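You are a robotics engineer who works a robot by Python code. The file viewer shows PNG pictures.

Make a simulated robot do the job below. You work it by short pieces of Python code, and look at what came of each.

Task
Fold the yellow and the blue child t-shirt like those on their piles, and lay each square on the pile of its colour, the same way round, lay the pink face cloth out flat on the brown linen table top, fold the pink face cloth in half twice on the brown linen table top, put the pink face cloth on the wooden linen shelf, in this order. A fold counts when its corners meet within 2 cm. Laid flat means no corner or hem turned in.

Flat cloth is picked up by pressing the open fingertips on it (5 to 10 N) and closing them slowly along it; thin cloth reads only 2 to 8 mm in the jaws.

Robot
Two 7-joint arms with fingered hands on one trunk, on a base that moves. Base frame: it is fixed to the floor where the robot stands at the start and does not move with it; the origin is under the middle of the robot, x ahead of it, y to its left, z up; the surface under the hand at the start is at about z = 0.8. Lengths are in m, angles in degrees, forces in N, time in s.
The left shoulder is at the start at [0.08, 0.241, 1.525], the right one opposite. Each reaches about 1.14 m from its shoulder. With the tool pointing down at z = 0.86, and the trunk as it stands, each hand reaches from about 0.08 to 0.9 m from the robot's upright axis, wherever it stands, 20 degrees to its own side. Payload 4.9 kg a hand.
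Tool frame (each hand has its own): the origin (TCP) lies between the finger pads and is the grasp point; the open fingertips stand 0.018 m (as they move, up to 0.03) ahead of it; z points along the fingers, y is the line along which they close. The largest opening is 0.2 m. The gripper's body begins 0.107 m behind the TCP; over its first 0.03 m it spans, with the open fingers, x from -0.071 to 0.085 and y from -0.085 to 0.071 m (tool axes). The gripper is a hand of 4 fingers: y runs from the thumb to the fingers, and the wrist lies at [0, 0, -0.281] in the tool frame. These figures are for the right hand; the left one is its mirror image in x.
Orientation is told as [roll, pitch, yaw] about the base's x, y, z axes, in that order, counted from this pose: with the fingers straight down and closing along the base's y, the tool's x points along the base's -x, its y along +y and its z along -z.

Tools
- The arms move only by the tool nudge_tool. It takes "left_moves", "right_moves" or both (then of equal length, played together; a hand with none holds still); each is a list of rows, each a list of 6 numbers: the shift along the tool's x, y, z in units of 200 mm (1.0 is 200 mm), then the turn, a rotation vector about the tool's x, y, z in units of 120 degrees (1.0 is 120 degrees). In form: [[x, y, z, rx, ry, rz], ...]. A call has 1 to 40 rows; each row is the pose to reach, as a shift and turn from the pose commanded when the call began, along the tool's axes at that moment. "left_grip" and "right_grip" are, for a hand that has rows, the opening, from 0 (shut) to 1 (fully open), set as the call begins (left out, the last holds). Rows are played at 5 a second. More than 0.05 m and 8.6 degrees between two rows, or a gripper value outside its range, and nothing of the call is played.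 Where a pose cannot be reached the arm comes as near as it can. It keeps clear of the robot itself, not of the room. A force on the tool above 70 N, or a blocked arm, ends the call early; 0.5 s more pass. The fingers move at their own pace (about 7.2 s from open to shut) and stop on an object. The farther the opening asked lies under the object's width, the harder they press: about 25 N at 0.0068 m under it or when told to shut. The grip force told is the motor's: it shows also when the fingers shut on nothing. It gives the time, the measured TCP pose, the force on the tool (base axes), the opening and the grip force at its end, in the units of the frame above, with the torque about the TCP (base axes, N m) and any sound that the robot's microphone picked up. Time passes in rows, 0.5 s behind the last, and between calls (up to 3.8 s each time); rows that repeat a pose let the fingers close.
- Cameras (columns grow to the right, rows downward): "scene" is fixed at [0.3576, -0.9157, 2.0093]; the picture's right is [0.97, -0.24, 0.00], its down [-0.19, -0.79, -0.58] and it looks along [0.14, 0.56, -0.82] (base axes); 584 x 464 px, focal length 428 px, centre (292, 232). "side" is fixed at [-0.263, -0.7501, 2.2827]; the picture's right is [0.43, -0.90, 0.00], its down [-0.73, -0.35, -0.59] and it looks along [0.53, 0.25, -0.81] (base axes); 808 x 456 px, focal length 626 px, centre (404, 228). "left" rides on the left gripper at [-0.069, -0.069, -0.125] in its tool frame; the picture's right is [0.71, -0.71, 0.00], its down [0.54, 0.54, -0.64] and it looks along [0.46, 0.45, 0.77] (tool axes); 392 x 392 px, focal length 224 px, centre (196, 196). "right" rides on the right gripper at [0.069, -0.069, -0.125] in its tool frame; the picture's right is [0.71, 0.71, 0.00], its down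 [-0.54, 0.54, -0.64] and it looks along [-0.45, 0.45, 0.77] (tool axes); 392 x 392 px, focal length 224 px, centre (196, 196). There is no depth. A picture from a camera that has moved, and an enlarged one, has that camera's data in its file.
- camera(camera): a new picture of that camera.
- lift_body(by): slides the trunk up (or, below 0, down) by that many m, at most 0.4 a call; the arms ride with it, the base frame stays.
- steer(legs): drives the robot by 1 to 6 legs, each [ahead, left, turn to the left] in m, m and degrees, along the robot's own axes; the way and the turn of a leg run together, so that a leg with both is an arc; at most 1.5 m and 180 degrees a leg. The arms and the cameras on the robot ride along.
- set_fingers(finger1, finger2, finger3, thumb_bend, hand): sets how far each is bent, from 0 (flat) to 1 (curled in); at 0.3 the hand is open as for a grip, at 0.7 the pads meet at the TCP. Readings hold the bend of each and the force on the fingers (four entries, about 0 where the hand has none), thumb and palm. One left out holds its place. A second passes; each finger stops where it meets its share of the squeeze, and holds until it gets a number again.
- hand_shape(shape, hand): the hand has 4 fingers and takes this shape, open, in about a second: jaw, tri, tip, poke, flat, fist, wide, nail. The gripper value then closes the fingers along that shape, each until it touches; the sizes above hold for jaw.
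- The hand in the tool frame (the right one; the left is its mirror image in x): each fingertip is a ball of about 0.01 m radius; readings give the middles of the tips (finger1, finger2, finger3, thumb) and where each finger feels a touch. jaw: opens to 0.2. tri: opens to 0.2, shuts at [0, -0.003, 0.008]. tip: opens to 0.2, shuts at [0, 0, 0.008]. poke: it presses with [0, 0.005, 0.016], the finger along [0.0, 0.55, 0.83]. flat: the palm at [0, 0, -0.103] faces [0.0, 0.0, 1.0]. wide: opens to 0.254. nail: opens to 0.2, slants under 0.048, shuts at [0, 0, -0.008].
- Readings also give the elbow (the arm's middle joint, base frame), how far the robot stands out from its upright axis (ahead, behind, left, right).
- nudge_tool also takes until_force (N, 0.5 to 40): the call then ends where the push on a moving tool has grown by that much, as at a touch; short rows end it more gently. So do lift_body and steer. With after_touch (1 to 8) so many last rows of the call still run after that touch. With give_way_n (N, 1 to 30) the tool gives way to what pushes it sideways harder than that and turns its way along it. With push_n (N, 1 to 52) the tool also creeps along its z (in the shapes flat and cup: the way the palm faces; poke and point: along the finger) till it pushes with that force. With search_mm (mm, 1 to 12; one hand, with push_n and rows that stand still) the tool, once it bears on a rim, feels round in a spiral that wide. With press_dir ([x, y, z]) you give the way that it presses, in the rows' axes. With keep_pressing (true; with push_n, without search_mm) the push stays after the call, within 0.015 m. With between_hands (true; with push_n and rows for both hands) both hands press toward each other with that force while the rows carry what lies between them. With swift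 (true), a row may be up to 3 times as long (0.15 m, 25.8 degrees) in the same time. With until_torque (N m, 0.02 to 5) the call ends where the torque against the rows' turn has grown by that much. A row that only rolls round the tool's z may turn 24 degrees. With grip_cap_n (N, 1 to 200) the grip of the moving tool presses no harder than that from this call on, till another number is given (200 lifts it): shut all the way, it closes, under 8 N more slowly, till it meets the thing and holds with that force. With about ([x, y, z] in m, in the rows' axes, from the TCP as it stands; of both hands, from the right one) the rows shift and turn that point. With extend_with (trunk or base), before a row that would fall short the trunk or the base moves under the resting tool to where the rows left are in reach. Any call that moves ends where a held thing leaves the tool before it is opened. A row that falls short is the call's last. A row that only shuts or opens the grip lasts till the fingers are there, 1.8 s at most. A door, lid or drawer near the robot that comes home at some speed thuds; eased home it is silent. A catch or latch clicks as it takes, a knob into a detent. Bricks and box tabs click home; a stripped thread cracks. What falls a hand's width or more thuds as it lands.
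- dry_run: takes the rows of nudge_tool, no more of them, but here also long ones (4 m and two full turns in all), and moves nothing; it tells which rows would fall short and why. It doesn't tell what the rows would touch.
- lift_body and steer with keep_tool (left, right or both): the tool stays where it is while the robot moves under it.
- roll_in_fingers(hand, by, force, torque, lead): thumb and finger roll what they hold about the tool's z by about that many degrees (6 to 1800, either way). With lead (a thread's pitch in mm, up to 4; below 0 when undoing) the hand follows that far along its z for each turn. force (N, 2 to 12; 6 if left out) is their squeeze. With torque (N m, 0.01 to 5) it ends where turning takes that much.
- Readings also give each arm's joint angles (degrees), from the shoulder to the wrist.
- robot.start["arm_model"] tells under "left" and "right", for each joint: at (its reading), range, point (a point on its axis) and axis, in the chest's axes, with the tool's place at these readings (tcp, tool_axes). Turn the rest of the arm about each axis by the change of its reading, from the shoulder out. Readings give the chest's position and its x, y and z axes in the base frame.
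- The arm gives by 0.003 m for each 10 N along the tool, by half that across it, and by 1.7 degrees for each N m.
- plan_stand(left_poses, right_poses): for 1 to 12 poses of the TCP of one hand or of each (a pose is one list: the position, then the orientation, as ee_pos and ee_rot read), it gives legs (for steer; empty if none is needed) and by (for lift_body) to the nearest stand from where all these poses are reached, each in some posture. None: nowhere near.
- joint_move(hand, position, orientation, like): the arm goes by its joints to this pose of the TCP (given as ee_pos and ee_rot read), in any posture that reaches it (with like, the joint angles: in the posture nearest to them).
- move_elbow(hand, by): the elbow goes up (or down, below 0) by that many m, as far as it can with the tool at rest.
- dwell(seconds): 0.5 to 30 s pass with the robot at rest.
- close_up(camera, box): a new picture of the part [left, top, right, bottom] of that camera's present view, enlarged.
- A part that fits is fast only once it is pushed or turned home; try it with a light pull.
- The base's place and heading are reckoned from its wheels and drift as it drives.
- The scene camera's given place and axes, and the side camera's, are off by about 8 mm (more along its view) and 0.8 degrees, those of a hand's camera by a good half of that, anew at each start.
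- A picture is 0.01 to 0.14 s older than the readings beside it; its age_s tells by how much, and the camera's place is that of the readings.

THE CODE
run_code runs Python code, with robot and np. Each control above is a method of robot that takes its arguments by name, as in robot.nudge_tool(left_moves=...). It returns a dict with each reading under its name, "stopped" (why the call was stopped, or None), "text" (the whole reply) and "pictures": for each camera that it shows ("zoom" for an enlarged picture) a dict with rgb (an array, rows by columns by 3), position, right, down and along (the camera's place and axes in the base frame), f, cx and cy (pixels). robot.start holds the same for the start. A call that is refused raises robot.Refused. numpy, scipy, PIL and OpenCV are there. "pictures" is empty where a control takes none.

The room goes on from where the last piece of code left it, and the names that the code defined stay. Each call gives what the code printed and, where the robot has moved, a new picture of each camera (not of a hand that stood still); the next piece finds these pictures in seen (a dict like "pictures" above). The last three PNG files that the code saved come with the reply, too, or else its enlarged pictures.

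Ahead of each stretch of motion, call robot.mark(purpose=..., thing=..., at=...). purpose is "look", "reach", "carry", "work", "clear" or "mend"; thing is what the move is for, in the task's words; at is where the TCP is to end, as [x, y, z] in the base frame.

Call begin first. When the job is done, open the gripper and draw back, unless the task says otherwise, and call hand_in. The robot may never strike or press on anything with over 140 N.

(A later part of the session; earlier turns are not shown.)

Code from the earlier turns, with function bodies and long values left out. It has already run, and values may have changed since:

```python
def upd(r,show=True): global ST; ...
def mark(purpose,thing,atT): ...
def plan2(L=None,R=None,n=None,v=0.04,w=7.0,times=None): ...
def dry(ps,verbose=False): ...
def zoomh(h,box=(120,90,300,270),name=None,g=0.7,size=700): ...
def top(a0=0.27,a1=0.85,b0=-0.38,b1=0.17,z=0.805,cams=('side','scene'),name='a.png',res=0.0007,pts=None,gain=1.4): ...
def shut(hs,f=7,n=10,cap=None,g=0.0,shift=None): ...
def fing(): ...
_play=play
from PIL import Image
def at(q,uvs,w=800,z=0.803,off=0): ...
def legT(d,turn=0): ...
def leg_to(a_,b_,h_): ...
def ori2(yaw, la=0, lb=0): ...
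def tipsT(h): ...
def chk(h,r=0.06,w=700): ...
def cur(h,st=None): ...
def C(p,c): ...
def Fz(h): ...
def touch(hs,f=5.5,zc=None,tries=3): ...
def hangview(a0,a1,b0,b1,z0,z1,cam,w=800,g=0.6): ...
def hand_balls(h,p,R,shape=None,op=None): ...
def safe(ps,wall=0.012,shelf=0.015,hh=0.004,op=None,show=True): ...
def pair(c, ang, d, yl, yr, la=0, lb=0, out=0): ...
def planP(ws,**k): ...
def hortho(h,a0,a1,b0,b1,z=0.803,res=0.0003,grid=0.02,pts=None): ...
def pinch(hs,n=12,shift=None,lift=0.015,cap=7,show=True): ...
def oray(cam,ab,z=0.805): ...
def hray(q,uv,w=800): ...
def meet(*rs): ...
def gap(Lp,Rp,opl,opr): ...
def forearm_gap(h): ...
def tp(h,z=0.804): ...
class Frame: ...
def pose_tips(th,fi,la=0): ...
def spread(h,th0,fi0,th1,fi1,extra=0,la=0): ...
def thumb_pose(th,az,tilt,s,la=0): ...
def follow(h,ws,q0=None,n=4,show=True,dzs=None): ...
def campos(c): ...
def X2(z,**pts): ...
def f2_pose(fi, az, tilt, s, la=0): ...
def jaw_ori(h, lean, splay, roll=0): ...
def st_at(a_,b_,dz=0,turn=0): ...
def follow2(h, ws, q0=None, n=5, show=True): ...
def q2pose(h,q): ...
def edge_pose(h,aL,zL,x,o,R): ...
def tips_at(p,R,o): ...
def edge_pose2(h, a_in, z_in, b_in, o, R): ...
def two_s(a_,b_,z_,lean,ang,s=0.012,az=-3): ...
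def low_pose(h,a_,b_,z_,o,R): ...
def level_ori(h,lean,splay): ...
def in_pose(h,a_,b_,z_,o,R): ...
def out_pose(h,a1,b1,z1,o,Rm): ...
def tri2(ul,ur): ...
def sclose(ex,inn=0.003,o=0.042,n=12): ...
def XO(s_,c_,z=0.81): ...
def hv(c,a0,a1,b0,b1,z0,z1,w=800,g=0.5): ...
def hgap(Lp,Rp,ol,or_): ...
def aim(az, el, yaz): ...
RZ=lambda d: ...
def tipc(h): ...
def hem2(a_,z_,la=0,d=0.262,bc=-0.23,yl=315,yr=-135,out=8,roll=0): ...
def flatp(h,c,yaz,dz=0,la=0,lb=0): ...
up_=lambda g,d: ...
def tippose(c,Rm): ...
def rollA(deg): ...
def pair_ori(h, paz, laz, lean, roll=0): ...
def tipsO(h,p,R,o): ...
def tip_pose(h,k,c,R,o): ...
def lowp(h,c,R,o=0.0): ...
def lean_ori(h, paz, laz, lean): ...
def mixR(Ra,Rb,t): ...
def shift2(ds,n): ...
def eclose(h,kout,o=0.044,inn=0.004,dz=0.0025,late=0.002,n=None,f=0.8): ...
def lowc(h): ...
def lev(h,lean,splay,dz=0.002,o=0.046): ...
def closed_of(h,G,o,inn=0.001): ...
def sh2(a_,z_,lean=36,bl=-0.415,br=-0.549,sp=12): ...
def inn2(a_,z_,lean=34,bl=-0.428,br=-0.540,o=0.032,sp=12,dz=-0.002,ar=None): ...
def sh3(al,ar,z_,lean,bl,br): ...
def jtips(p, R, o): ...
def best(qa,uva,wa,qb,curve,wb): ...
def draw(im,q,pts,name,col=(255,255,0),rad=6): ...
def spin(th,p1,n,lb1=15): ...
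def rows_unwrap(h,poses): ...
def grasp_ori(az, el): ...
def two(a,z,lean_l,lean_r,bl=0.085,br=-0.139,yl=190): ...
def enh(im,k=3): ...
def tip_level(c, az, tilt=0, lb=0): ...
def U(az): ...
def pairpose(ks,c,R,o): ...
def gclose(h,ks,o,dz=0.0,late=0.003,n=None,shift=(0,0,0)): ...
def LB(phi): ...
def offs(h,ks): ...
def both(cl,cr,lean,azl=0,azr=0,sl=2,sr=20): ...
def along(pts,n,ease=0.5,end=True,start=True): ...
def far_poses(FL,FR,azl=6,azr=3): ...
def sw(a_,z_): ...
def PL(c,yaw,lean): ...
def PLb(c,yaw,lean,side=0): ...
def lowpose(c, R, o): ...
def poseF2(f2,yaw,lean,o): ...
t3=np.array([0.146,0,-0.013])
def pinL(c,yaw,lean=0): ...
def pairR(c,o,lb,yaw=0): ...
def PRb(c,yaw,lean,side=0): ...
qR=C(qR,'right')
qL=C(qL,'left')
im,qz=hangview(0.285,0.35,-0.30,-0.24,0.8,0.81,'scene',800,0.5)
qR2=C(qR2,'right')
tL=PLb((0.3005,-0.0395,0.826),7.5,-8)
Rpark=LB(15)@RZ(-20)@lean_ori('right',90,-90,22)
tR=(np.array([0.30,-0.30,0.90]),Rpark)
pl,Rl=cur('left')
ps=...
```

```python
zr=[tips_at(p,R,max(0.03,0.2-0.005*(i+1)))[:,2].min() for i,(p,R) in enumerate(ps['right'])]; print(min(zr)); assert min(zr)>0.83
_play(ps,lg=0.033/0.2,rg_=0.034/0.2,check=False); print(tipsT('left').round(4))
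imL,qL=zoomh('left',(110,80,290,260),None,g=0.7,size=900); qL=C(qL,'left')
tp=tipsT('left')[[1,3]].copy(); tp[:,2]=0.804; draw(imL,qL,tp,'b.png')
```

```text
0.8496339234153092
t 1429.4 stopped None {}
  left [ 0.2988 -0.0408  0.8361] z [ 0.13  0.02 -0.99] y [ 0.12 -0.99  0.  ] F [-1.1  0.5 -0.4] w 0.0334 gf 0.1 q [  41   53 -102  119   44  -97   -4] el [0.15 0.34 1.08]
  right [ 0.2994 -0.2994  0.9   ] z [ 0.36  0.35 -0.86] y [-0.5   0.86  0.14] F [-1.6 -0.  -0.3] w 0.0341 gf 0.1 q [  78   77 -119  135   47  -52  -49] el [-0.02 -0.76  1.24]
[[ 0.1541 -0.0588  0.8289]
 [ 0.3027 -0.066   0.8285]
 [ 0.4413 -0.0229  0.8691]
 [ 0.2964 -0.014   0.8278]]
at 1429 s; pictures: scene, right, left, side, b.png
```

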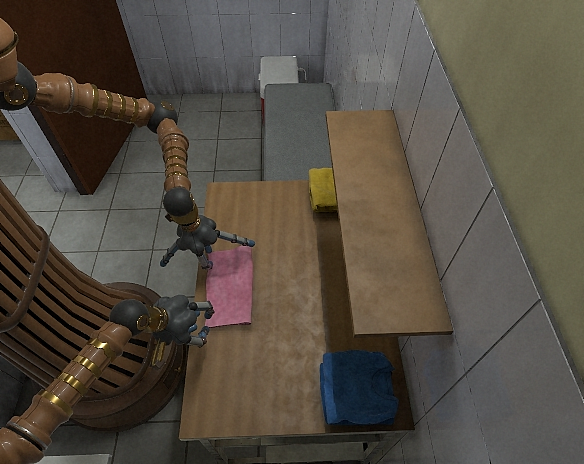

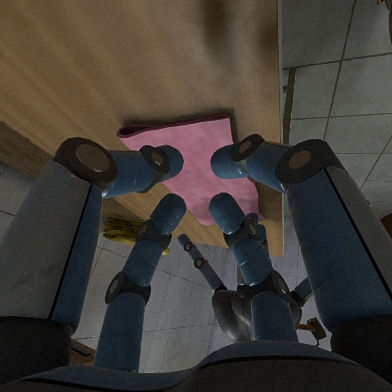

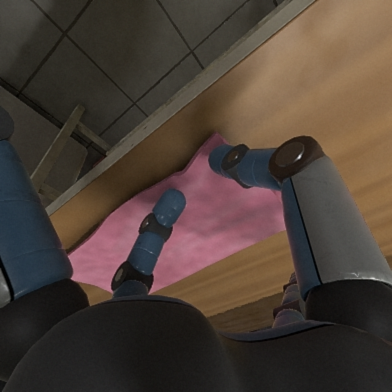

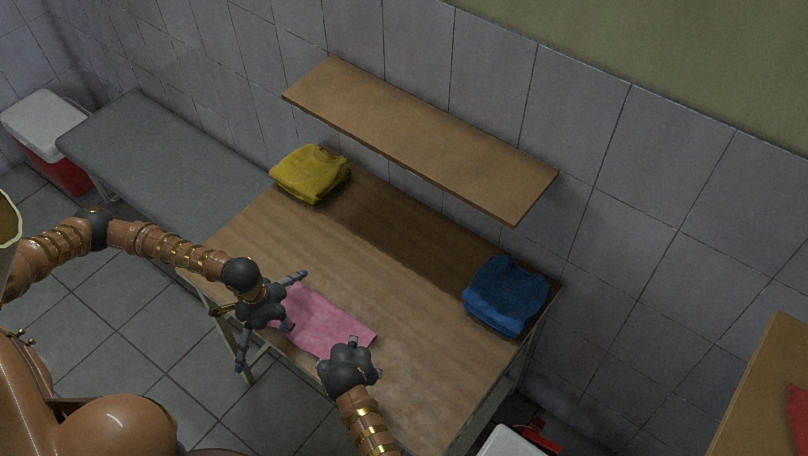

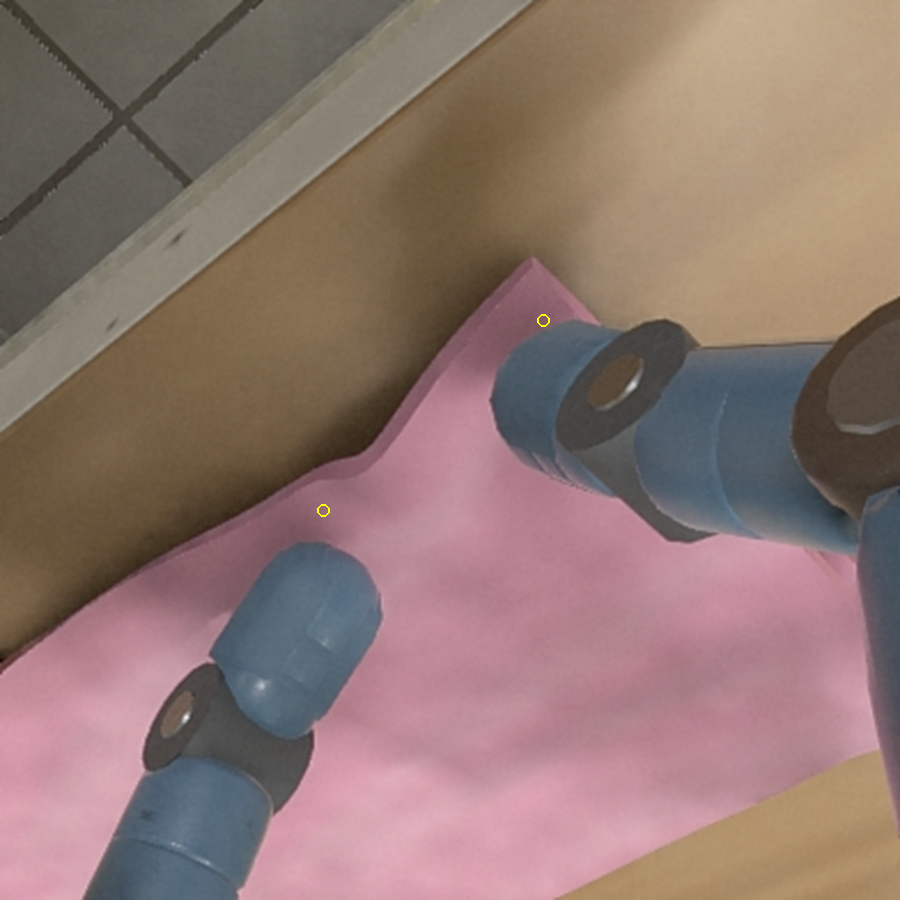

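```python
tL=PLb((0.3025,-0.0405,0.8135),7.5,-8)
mark('reach','pink face cloth',tL[0])
_play(plan2(L=[tL],n=3),check=False,show=False)
print(touch(['left'],5.5)); print(tipsT('left')[[1,3]].round(4))
shut(['left'],0,11,8,shift={'left':(0.002,-0.015,0)}); fing(); print(tipsT('left').round(4))
imL,qL=zoomh('left',(110,80,290,260),'b.png',g=0.7,size=900); qL=C(qL,'left')
qs=top(0.24,0.48,-0.33,0.05,z=0.805,res=0.0005)
```

```text
t 1431.8 stopped None {}
  left [ 0.3018 -0.0419  0.8212] z [ 0.13  0.02 -0.99] y [ 0.13 -0.99 -0.  ] F [ 0.2 -0.3  5.1] w 0.0319 gf 0.0 q [  41   53 -104  117   43  -95   -4] el [0.15 0.34 1.08]
  right [ 0.2992 -0.2994  0.9001] z [ 0.36  0.35 -0.86] y [-0.5   0.86  0.14] F [-1.4 -0.4 -0.3] w 0.0341 gf 0.0 q [  78   76 -120  135   47  -52  -50] el [-0.02 -0.76  1.24]
True
[[ 0.3059 -0.067   0.8136]
 [ 0.2994 -0.0173  0.8128]]
t 1434.5 stopped None {}
  left [ 0.3045 -0.0562  0.8219] z [ 0.13  0.02 -0.99] y [ 0.13 -0.99 -0.  ] F [-1.9  1.9  7.8] w 0.0 gf 8.5 q [  38   52 -102  116   43  -96   -4] el [0.15 0.32 1.08]
  right [ 0.2992 -0.2991  0.9002] z [ 0.36  0.35 -0.86] y [-0.5   0.86  0.14] F [-1.6 -0.3 -0.4] w 0.0341 gf 0.0 q [  78   76 -120  135   47  -52  -49] el [-0.02 -0.76  1.24]
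  left ff [0.0, 0.0, 0.0, 0.0, 0.0, 0.1] tips [[-128, 0, 0], [0, 8, 9], [127, 0, 1], [-1, -13, 9]]
  right ff [0.1, 0.0, 0.1, 0.0, 0.0, 0.0] tips [[26, 0, 8], [0, 26, 8], [-27, 0, 8], [0, -26, 8]]
[[ 0.1787 -0.0737  0.8041]
 [ 0.307  -0.0637  0.8129]
 [ 0.4296 -0.0393  0.838 ]
 [ 0.3031 -0.0429  0.813 ]]
at 1435 s; pictures: scene, left, side, b.png, a.png
```

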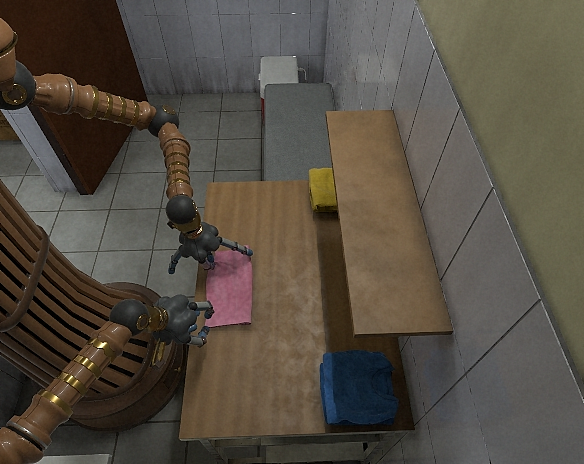

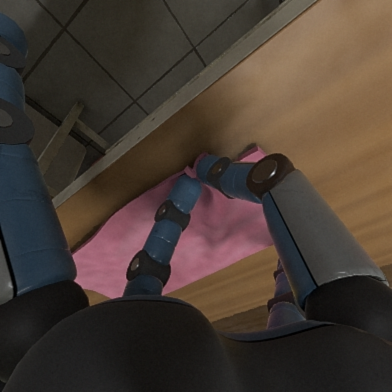

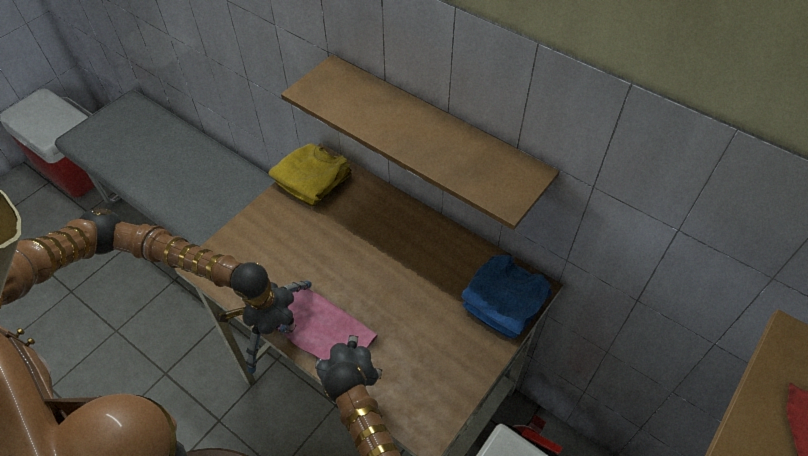

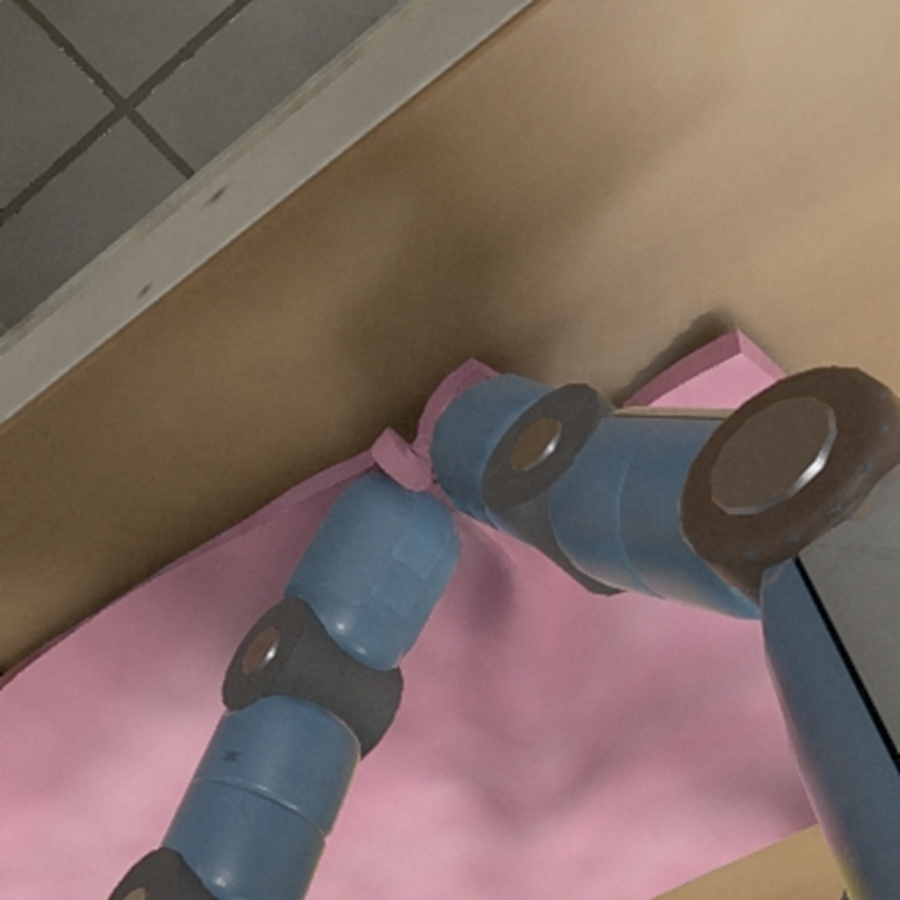

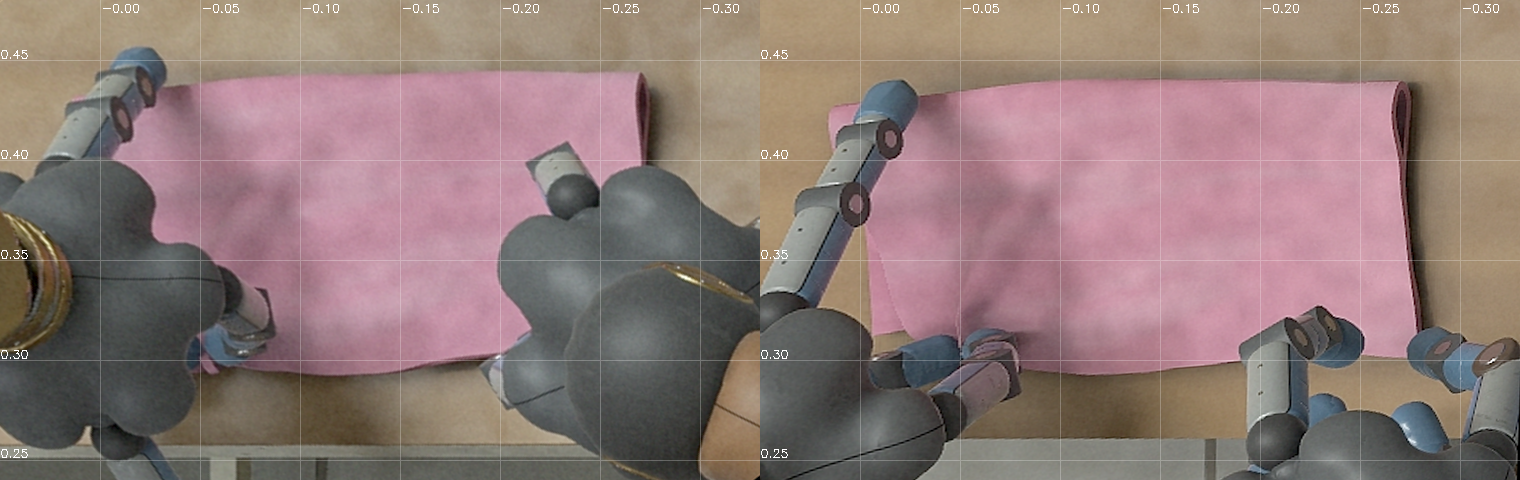

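```python
mark('work','pink face cloth',(0.42,-0.10,0.893))
ps=plan2(L=[PLb((0.312,-0.056,0.835),7.5,-8),PLb((0.335,-0.066,0.863),6,-6),PLb((0.378,-0.083,0.884),3,-3),PLb((0.42,-0.098,0.884),0,0)],n=14)
safe(ps); _play(ps); print(tipsT('left').round(4))
qs=top(0.26,0.52,-0.33,0.05,z=0.805,res=0.0005)
imL,qL=zoomh('left',(40,20,340,320),'b.png',g=0.7,size=900); qL=C(qL,'left')
imR,qR=zoomh('right',(90,90,300,300),'c.png',g=0.7,size=900); qR=C(qR,'right')
```

```text
left 14 rows; wall gap 0.297 shelf gap 0.211 zmin 0.805
hand-hand gap 0.103
t 1437.7 stopped None {}
  left [ 0.4203 -0.0998  0.8907] z [ 0.01  0.   -1.  ] y [ 0. -1.  0.] F [-1.8  0.   0.2] w 0.0 gf 7.7 q [ 24  61 -86  96  60 -96 -21] el [0.23 0.26 1.14]
  right [ 0.2996 -0.2994  0.9   ] z [ 0.36  0.35 -0.86] y [-0.5   0.86  0.14] F [-1.4 -0.5 -0.4] w 0.0341 gf 0.0 q [  78   76 -119  135   47  -52  -49] el [-0.02 -0.76  1.24]
[[ 0.304  -0.1002  0.8824]
 [ 0.4206 -0.1076  0.8816]
 [ 0.536  -0.0994  0.8859]
 [ 0.4201 -0.0865  0.8824]]
at 1439 s; pictures: scene, left, side, a.png, b.png, c.png
```

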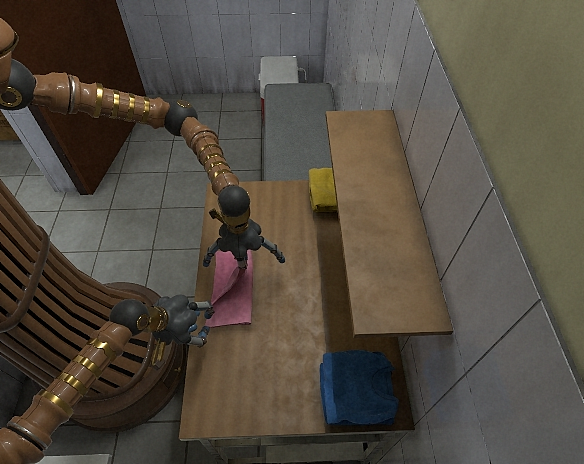

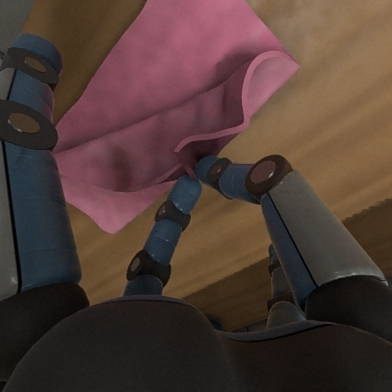

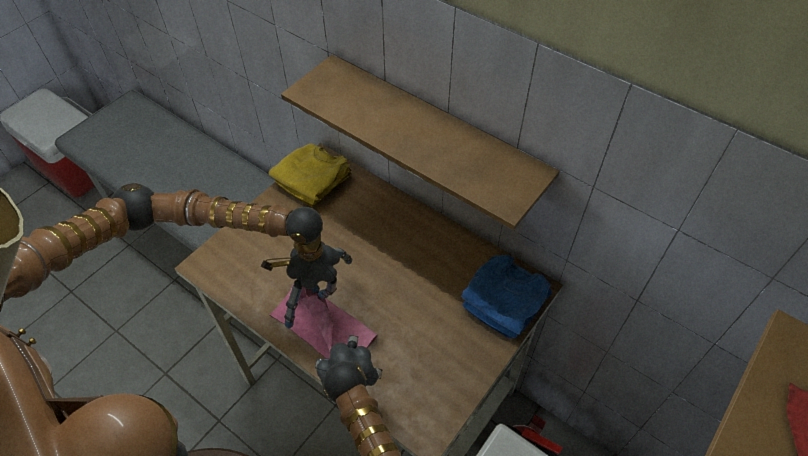

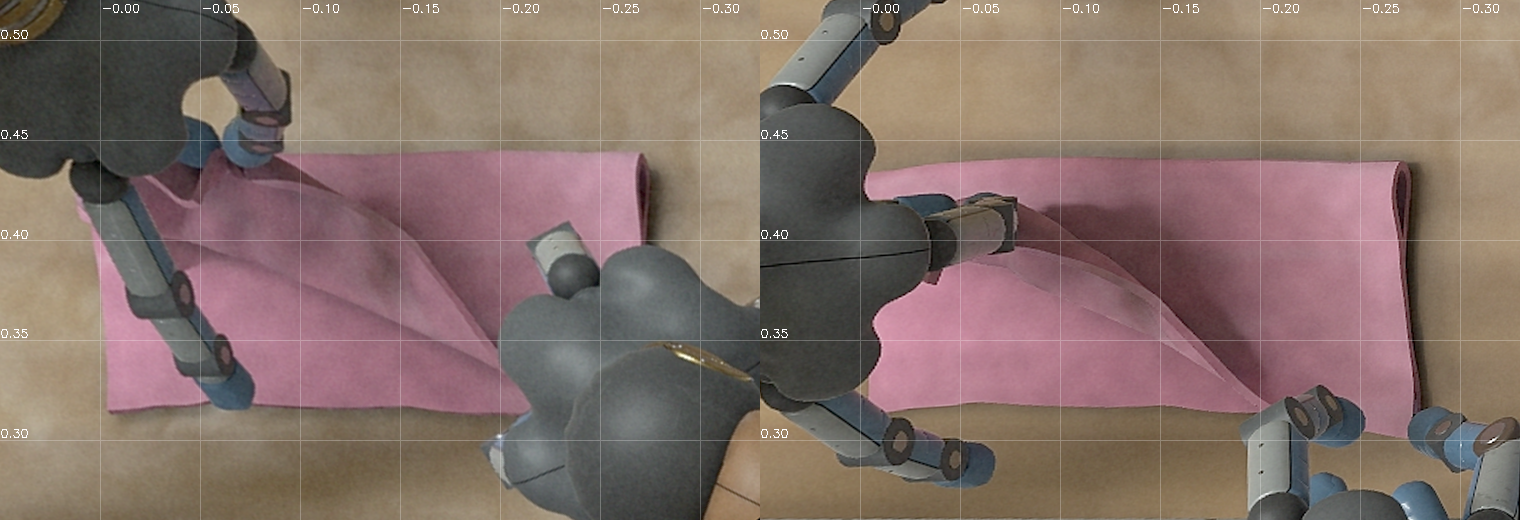

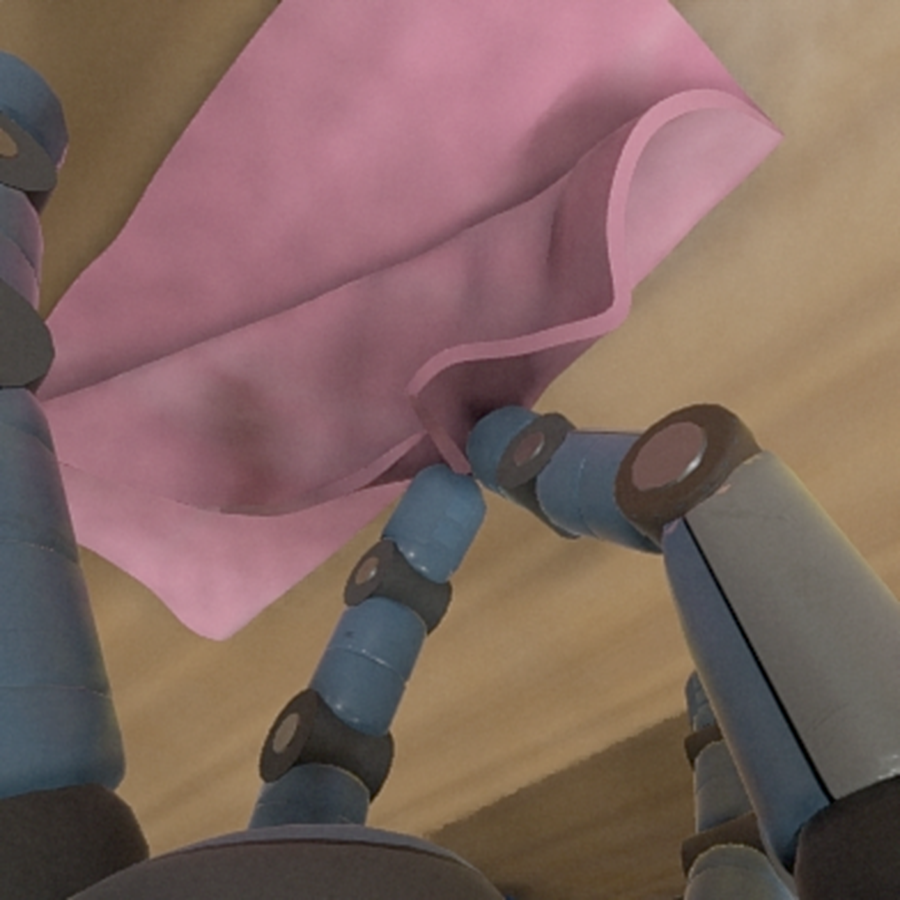

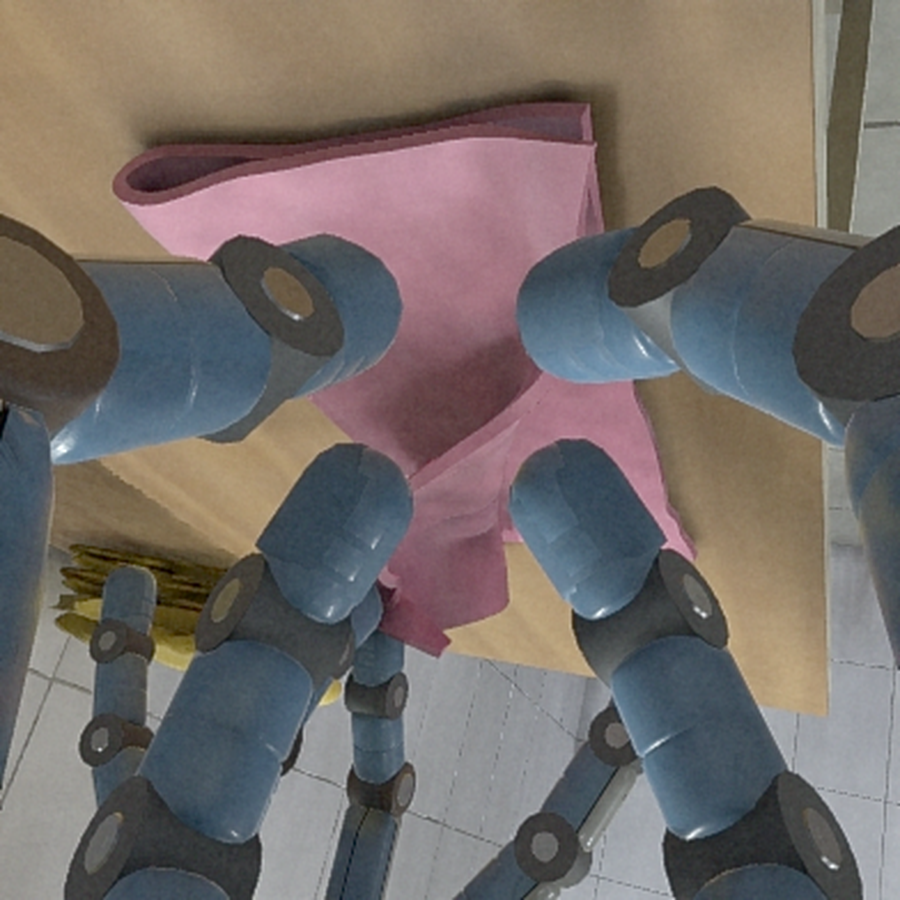

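```python
mark('work','pink face cloth',(0.41,-0.085,0.925))
ps=plan2(L=[PLb((0.408,-0.085,0.917),0,0)],n=6)
_play(ps); 
im1,q1=hangview(0.28,0.46,-0.30,-0.10,0.8,0.9,'scene',800,0.7); Image.fromarray(im1).save('a.png')
imL,qL=zoomh('left',(20,20,320,320),'b.png',g=0.7,size=900); qL=C(qL,'left')
imR,qR=zoomh('right',(130,100,280,250),'c.png',g=0.7,size=900); qR=C(qR,'right')
```

```text
t 1440.3 stopped None {}
  left [ 0.4078 -0.0864  0.9261] z [-0. -0. -1.] y [ 0. -1.  0.] F [-0.7 -0.6 -1.3] w 0.0 gf 7.9 q [  26   62  -84  100   63 -100  -19] el [0.23 0.27 1.15]
  right [ 0.2994 -0.2992  0.9001] z [ 0.36  0.35 -0.86] y [-0.5   0.86  0.14] F [-1.4 -0.5 -0.4] w 0.0341 gf 0.1 q [  78   77 -119  135   47  -52  -49] el [-0.02 -0.76  1.24]
at 1440 s; pictures: scene, left, side, a.png, b.png, c.png
```

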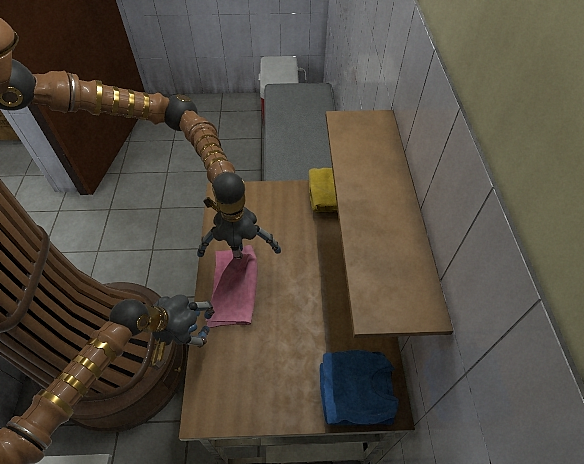

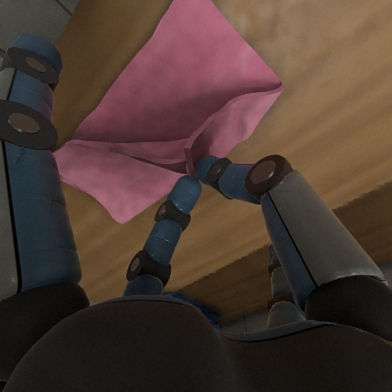

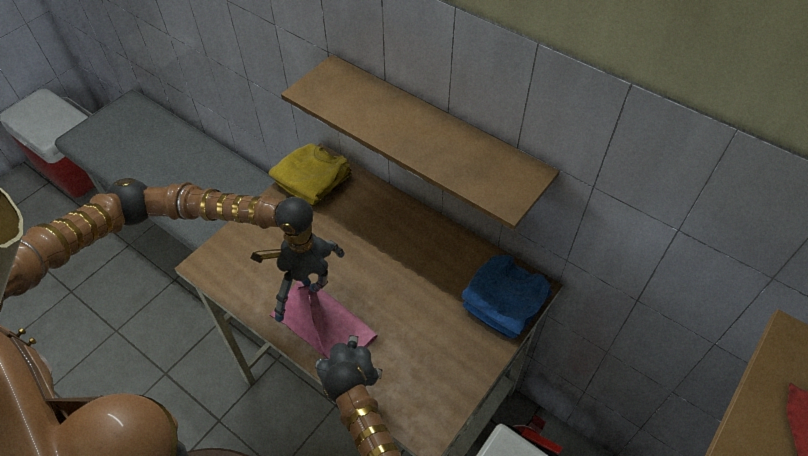

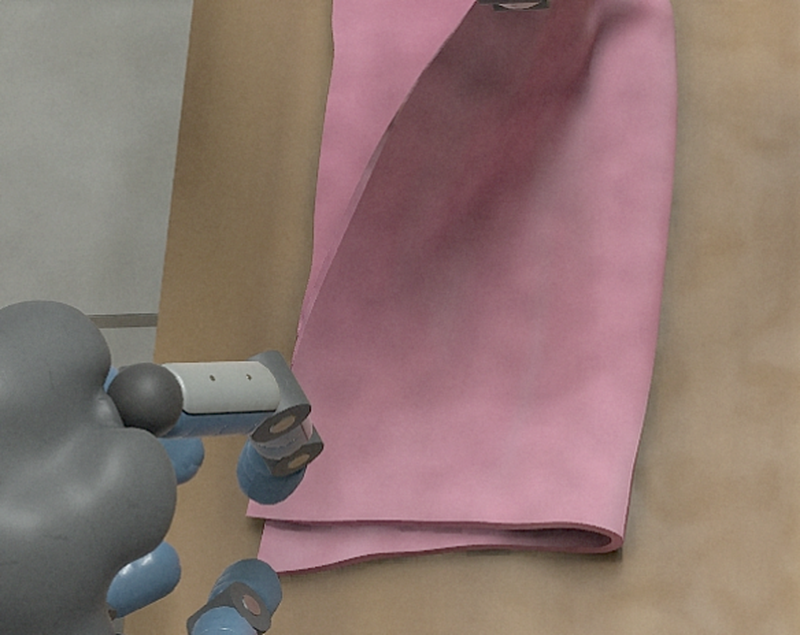

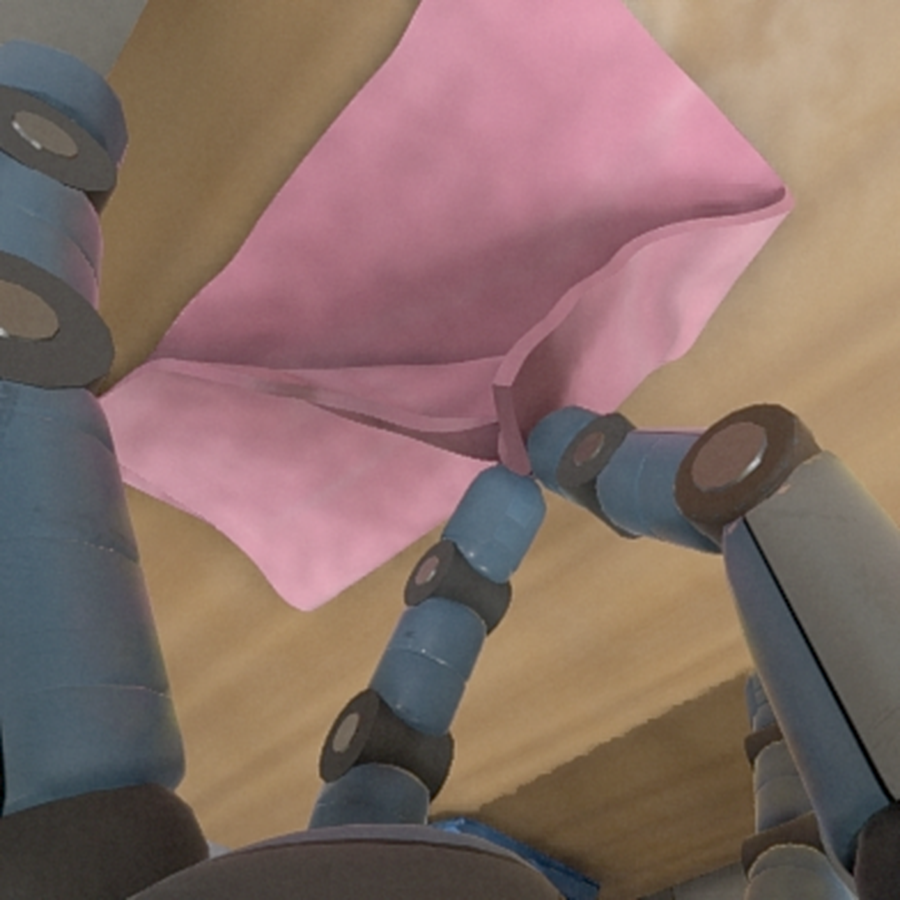

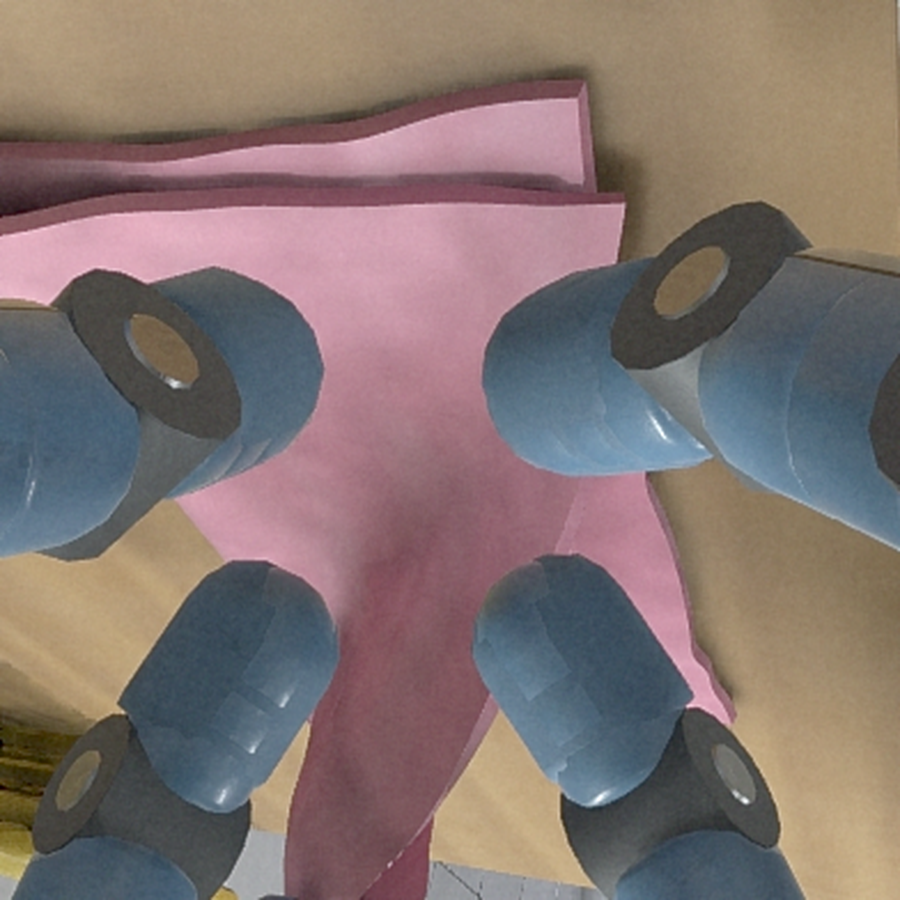

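```python
qs=top(0.26,0.52,-0.33,0.05,z=0.805,res=0.0005)
imL2,qL2=zoomh('left',(100,0,330,230),'b.png',g=0.7,size=900); qL2=C(qL2,'left')
print('nose L',at(qL,[(790,203),(682,355),(310,608)],900,0.81).tolist())
print('bottom hem L',at(qL,[(418,0),(400,42),(300,165),(228,268),(158,355)],900,0.803).tolist())
print('R corners',at(qR,[(580,98)],900,0.803).tolist(),at(qR,[(625,204)],900,0.808).tolist())
print(meet(hray(qR,(625,204),900),hray(q1,(247,515),800)))
im2,q2=hangview(0.28,0.46,-0.28,-0.06,0.8,0.92,'side',900,0.7); Image.fromarray(im2).save('c.png')
```

```text
nose L [[0.4393, 0.0047, 0.81], [0.4582, -0.0544, 0.81], [0.4357, -0.2799, 0.81]]
bottom hem L [[0.3155, -0.0431, 0.803], [0.318, -0.0549, 0.803], [0.3151, -0.1056, 0.803], [0.3152, -0.1539, 0.803], [0.3126, -0.2054, 0.803]]
R corners [[0.3041, -0.2725, 0.803]] [[0.2998, -0.2527, 0.808]]
(array([ 0.3007, -0.2559,  0.8086]), [0.0022, 0.0022])
at 1440 s; pictures: a.png, b.png, c.png
```

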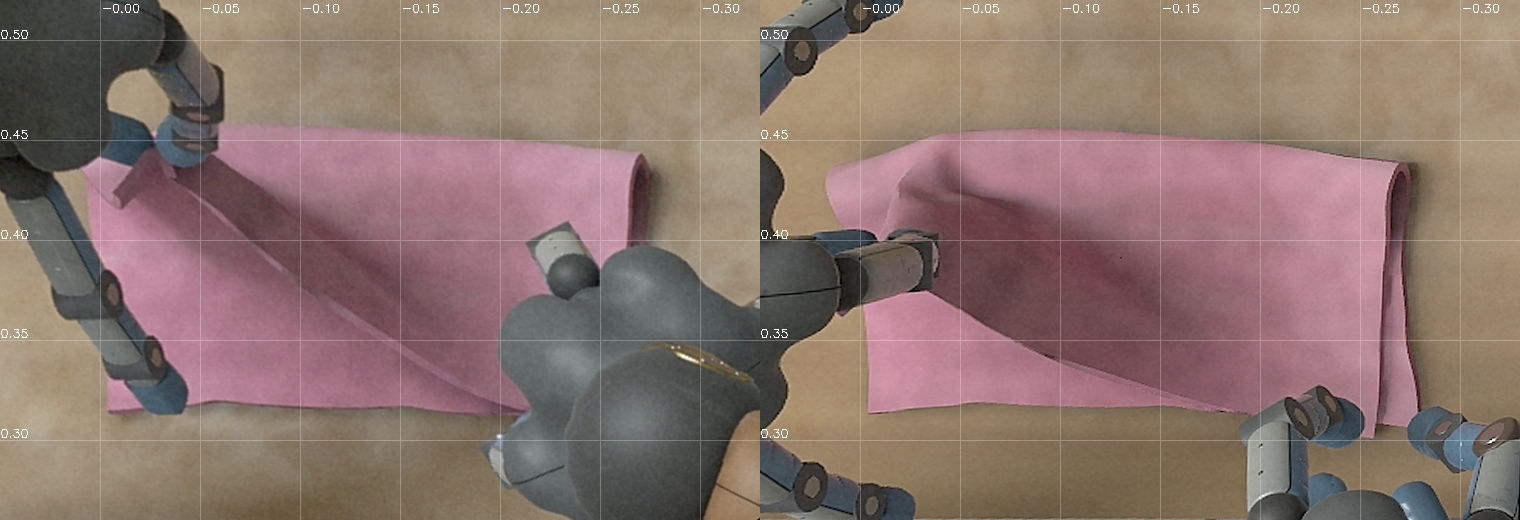

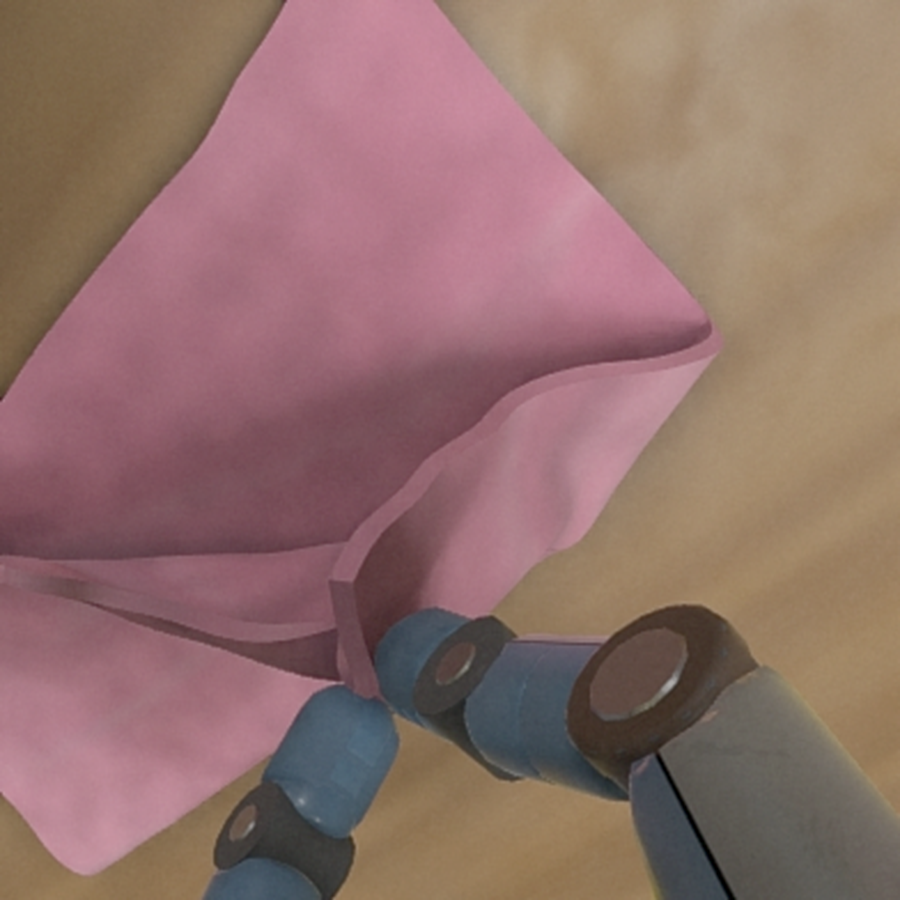

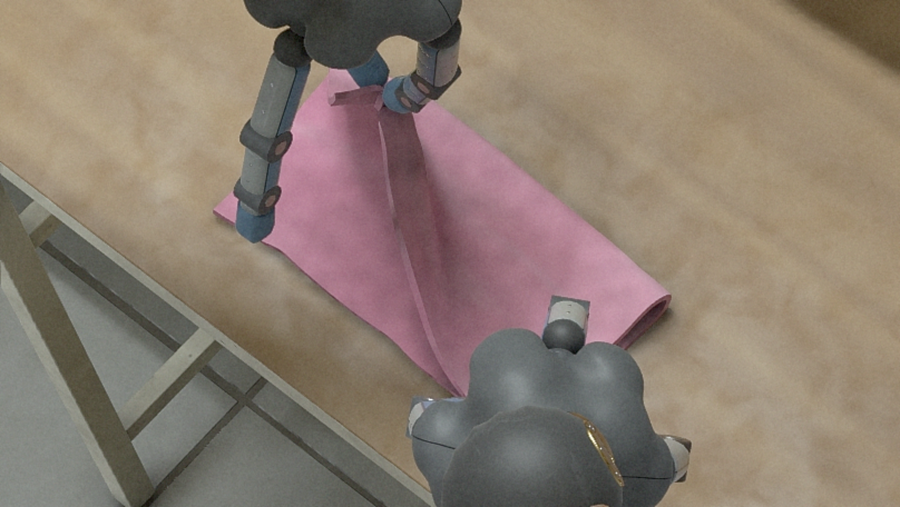

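```python
mark('work','pink face cloth',(0.338,-0.05,0.843))
ps=plan2(L=[PLb((0.398,-0.080,0.890),1,-1),PLb((0.373,-0.067,0.862),3,-4),PLb((0.352,-0.056,0.843),5,-7),PLb((0.338,-0.050,0.834),7,-8)],n=14)
safe(ps); _play(ps); print(tipsT('left').round(4))
qs=top(0.26,0.50,-0.33,0.05,z=0.805,res=0.0005)
imL,qL=zoomh('left',(60,40,340,320),'b.png',g=0.7,size=900); qL=C(qL,'left')
imR,qR=zoomh('right',(90,90,300,300),'c.png',g=0.7,size=900); qR=C(qR,'right')
```

```text
left 14 rows; wall gap 0.310 shelf gap 0.219 zmin 0.818
hand-hand gap 0.122
t 1443.6 stopped None {}
  left [ 0.3372 -0.0515  0.8428] z [ 0.13  0.01 -0.99] y [ 0.11 -0.99  0.01] F [-0.5  0.4  0.4] w 0.0 gf 8.3 q [ 37  54 -98 114  46 -96  -8] el [0.16 0.32 1.09]
  right [ 0.2993 -0.2992  0.9001] z [ 0.36  0.35 -0.86] y [-0.5   0.86  0.14] F [-1.1 -0.4 -0.2] w 0.0341 gf 0.0 q [  78   76 -120  135   47  -52  -49] el [-0.02 -0.76  1.24]
[[ 0.2235 -0.0647  0.8204]
 [ 0.3395 -0.0591  0.8338]
 [ 0.4518 -0.0383  0.8521]
 [ 0.3364 -0.0382  0.8345]]
at 1444 s; pictures: scene, left, side, a.png, b.png, c.png
```

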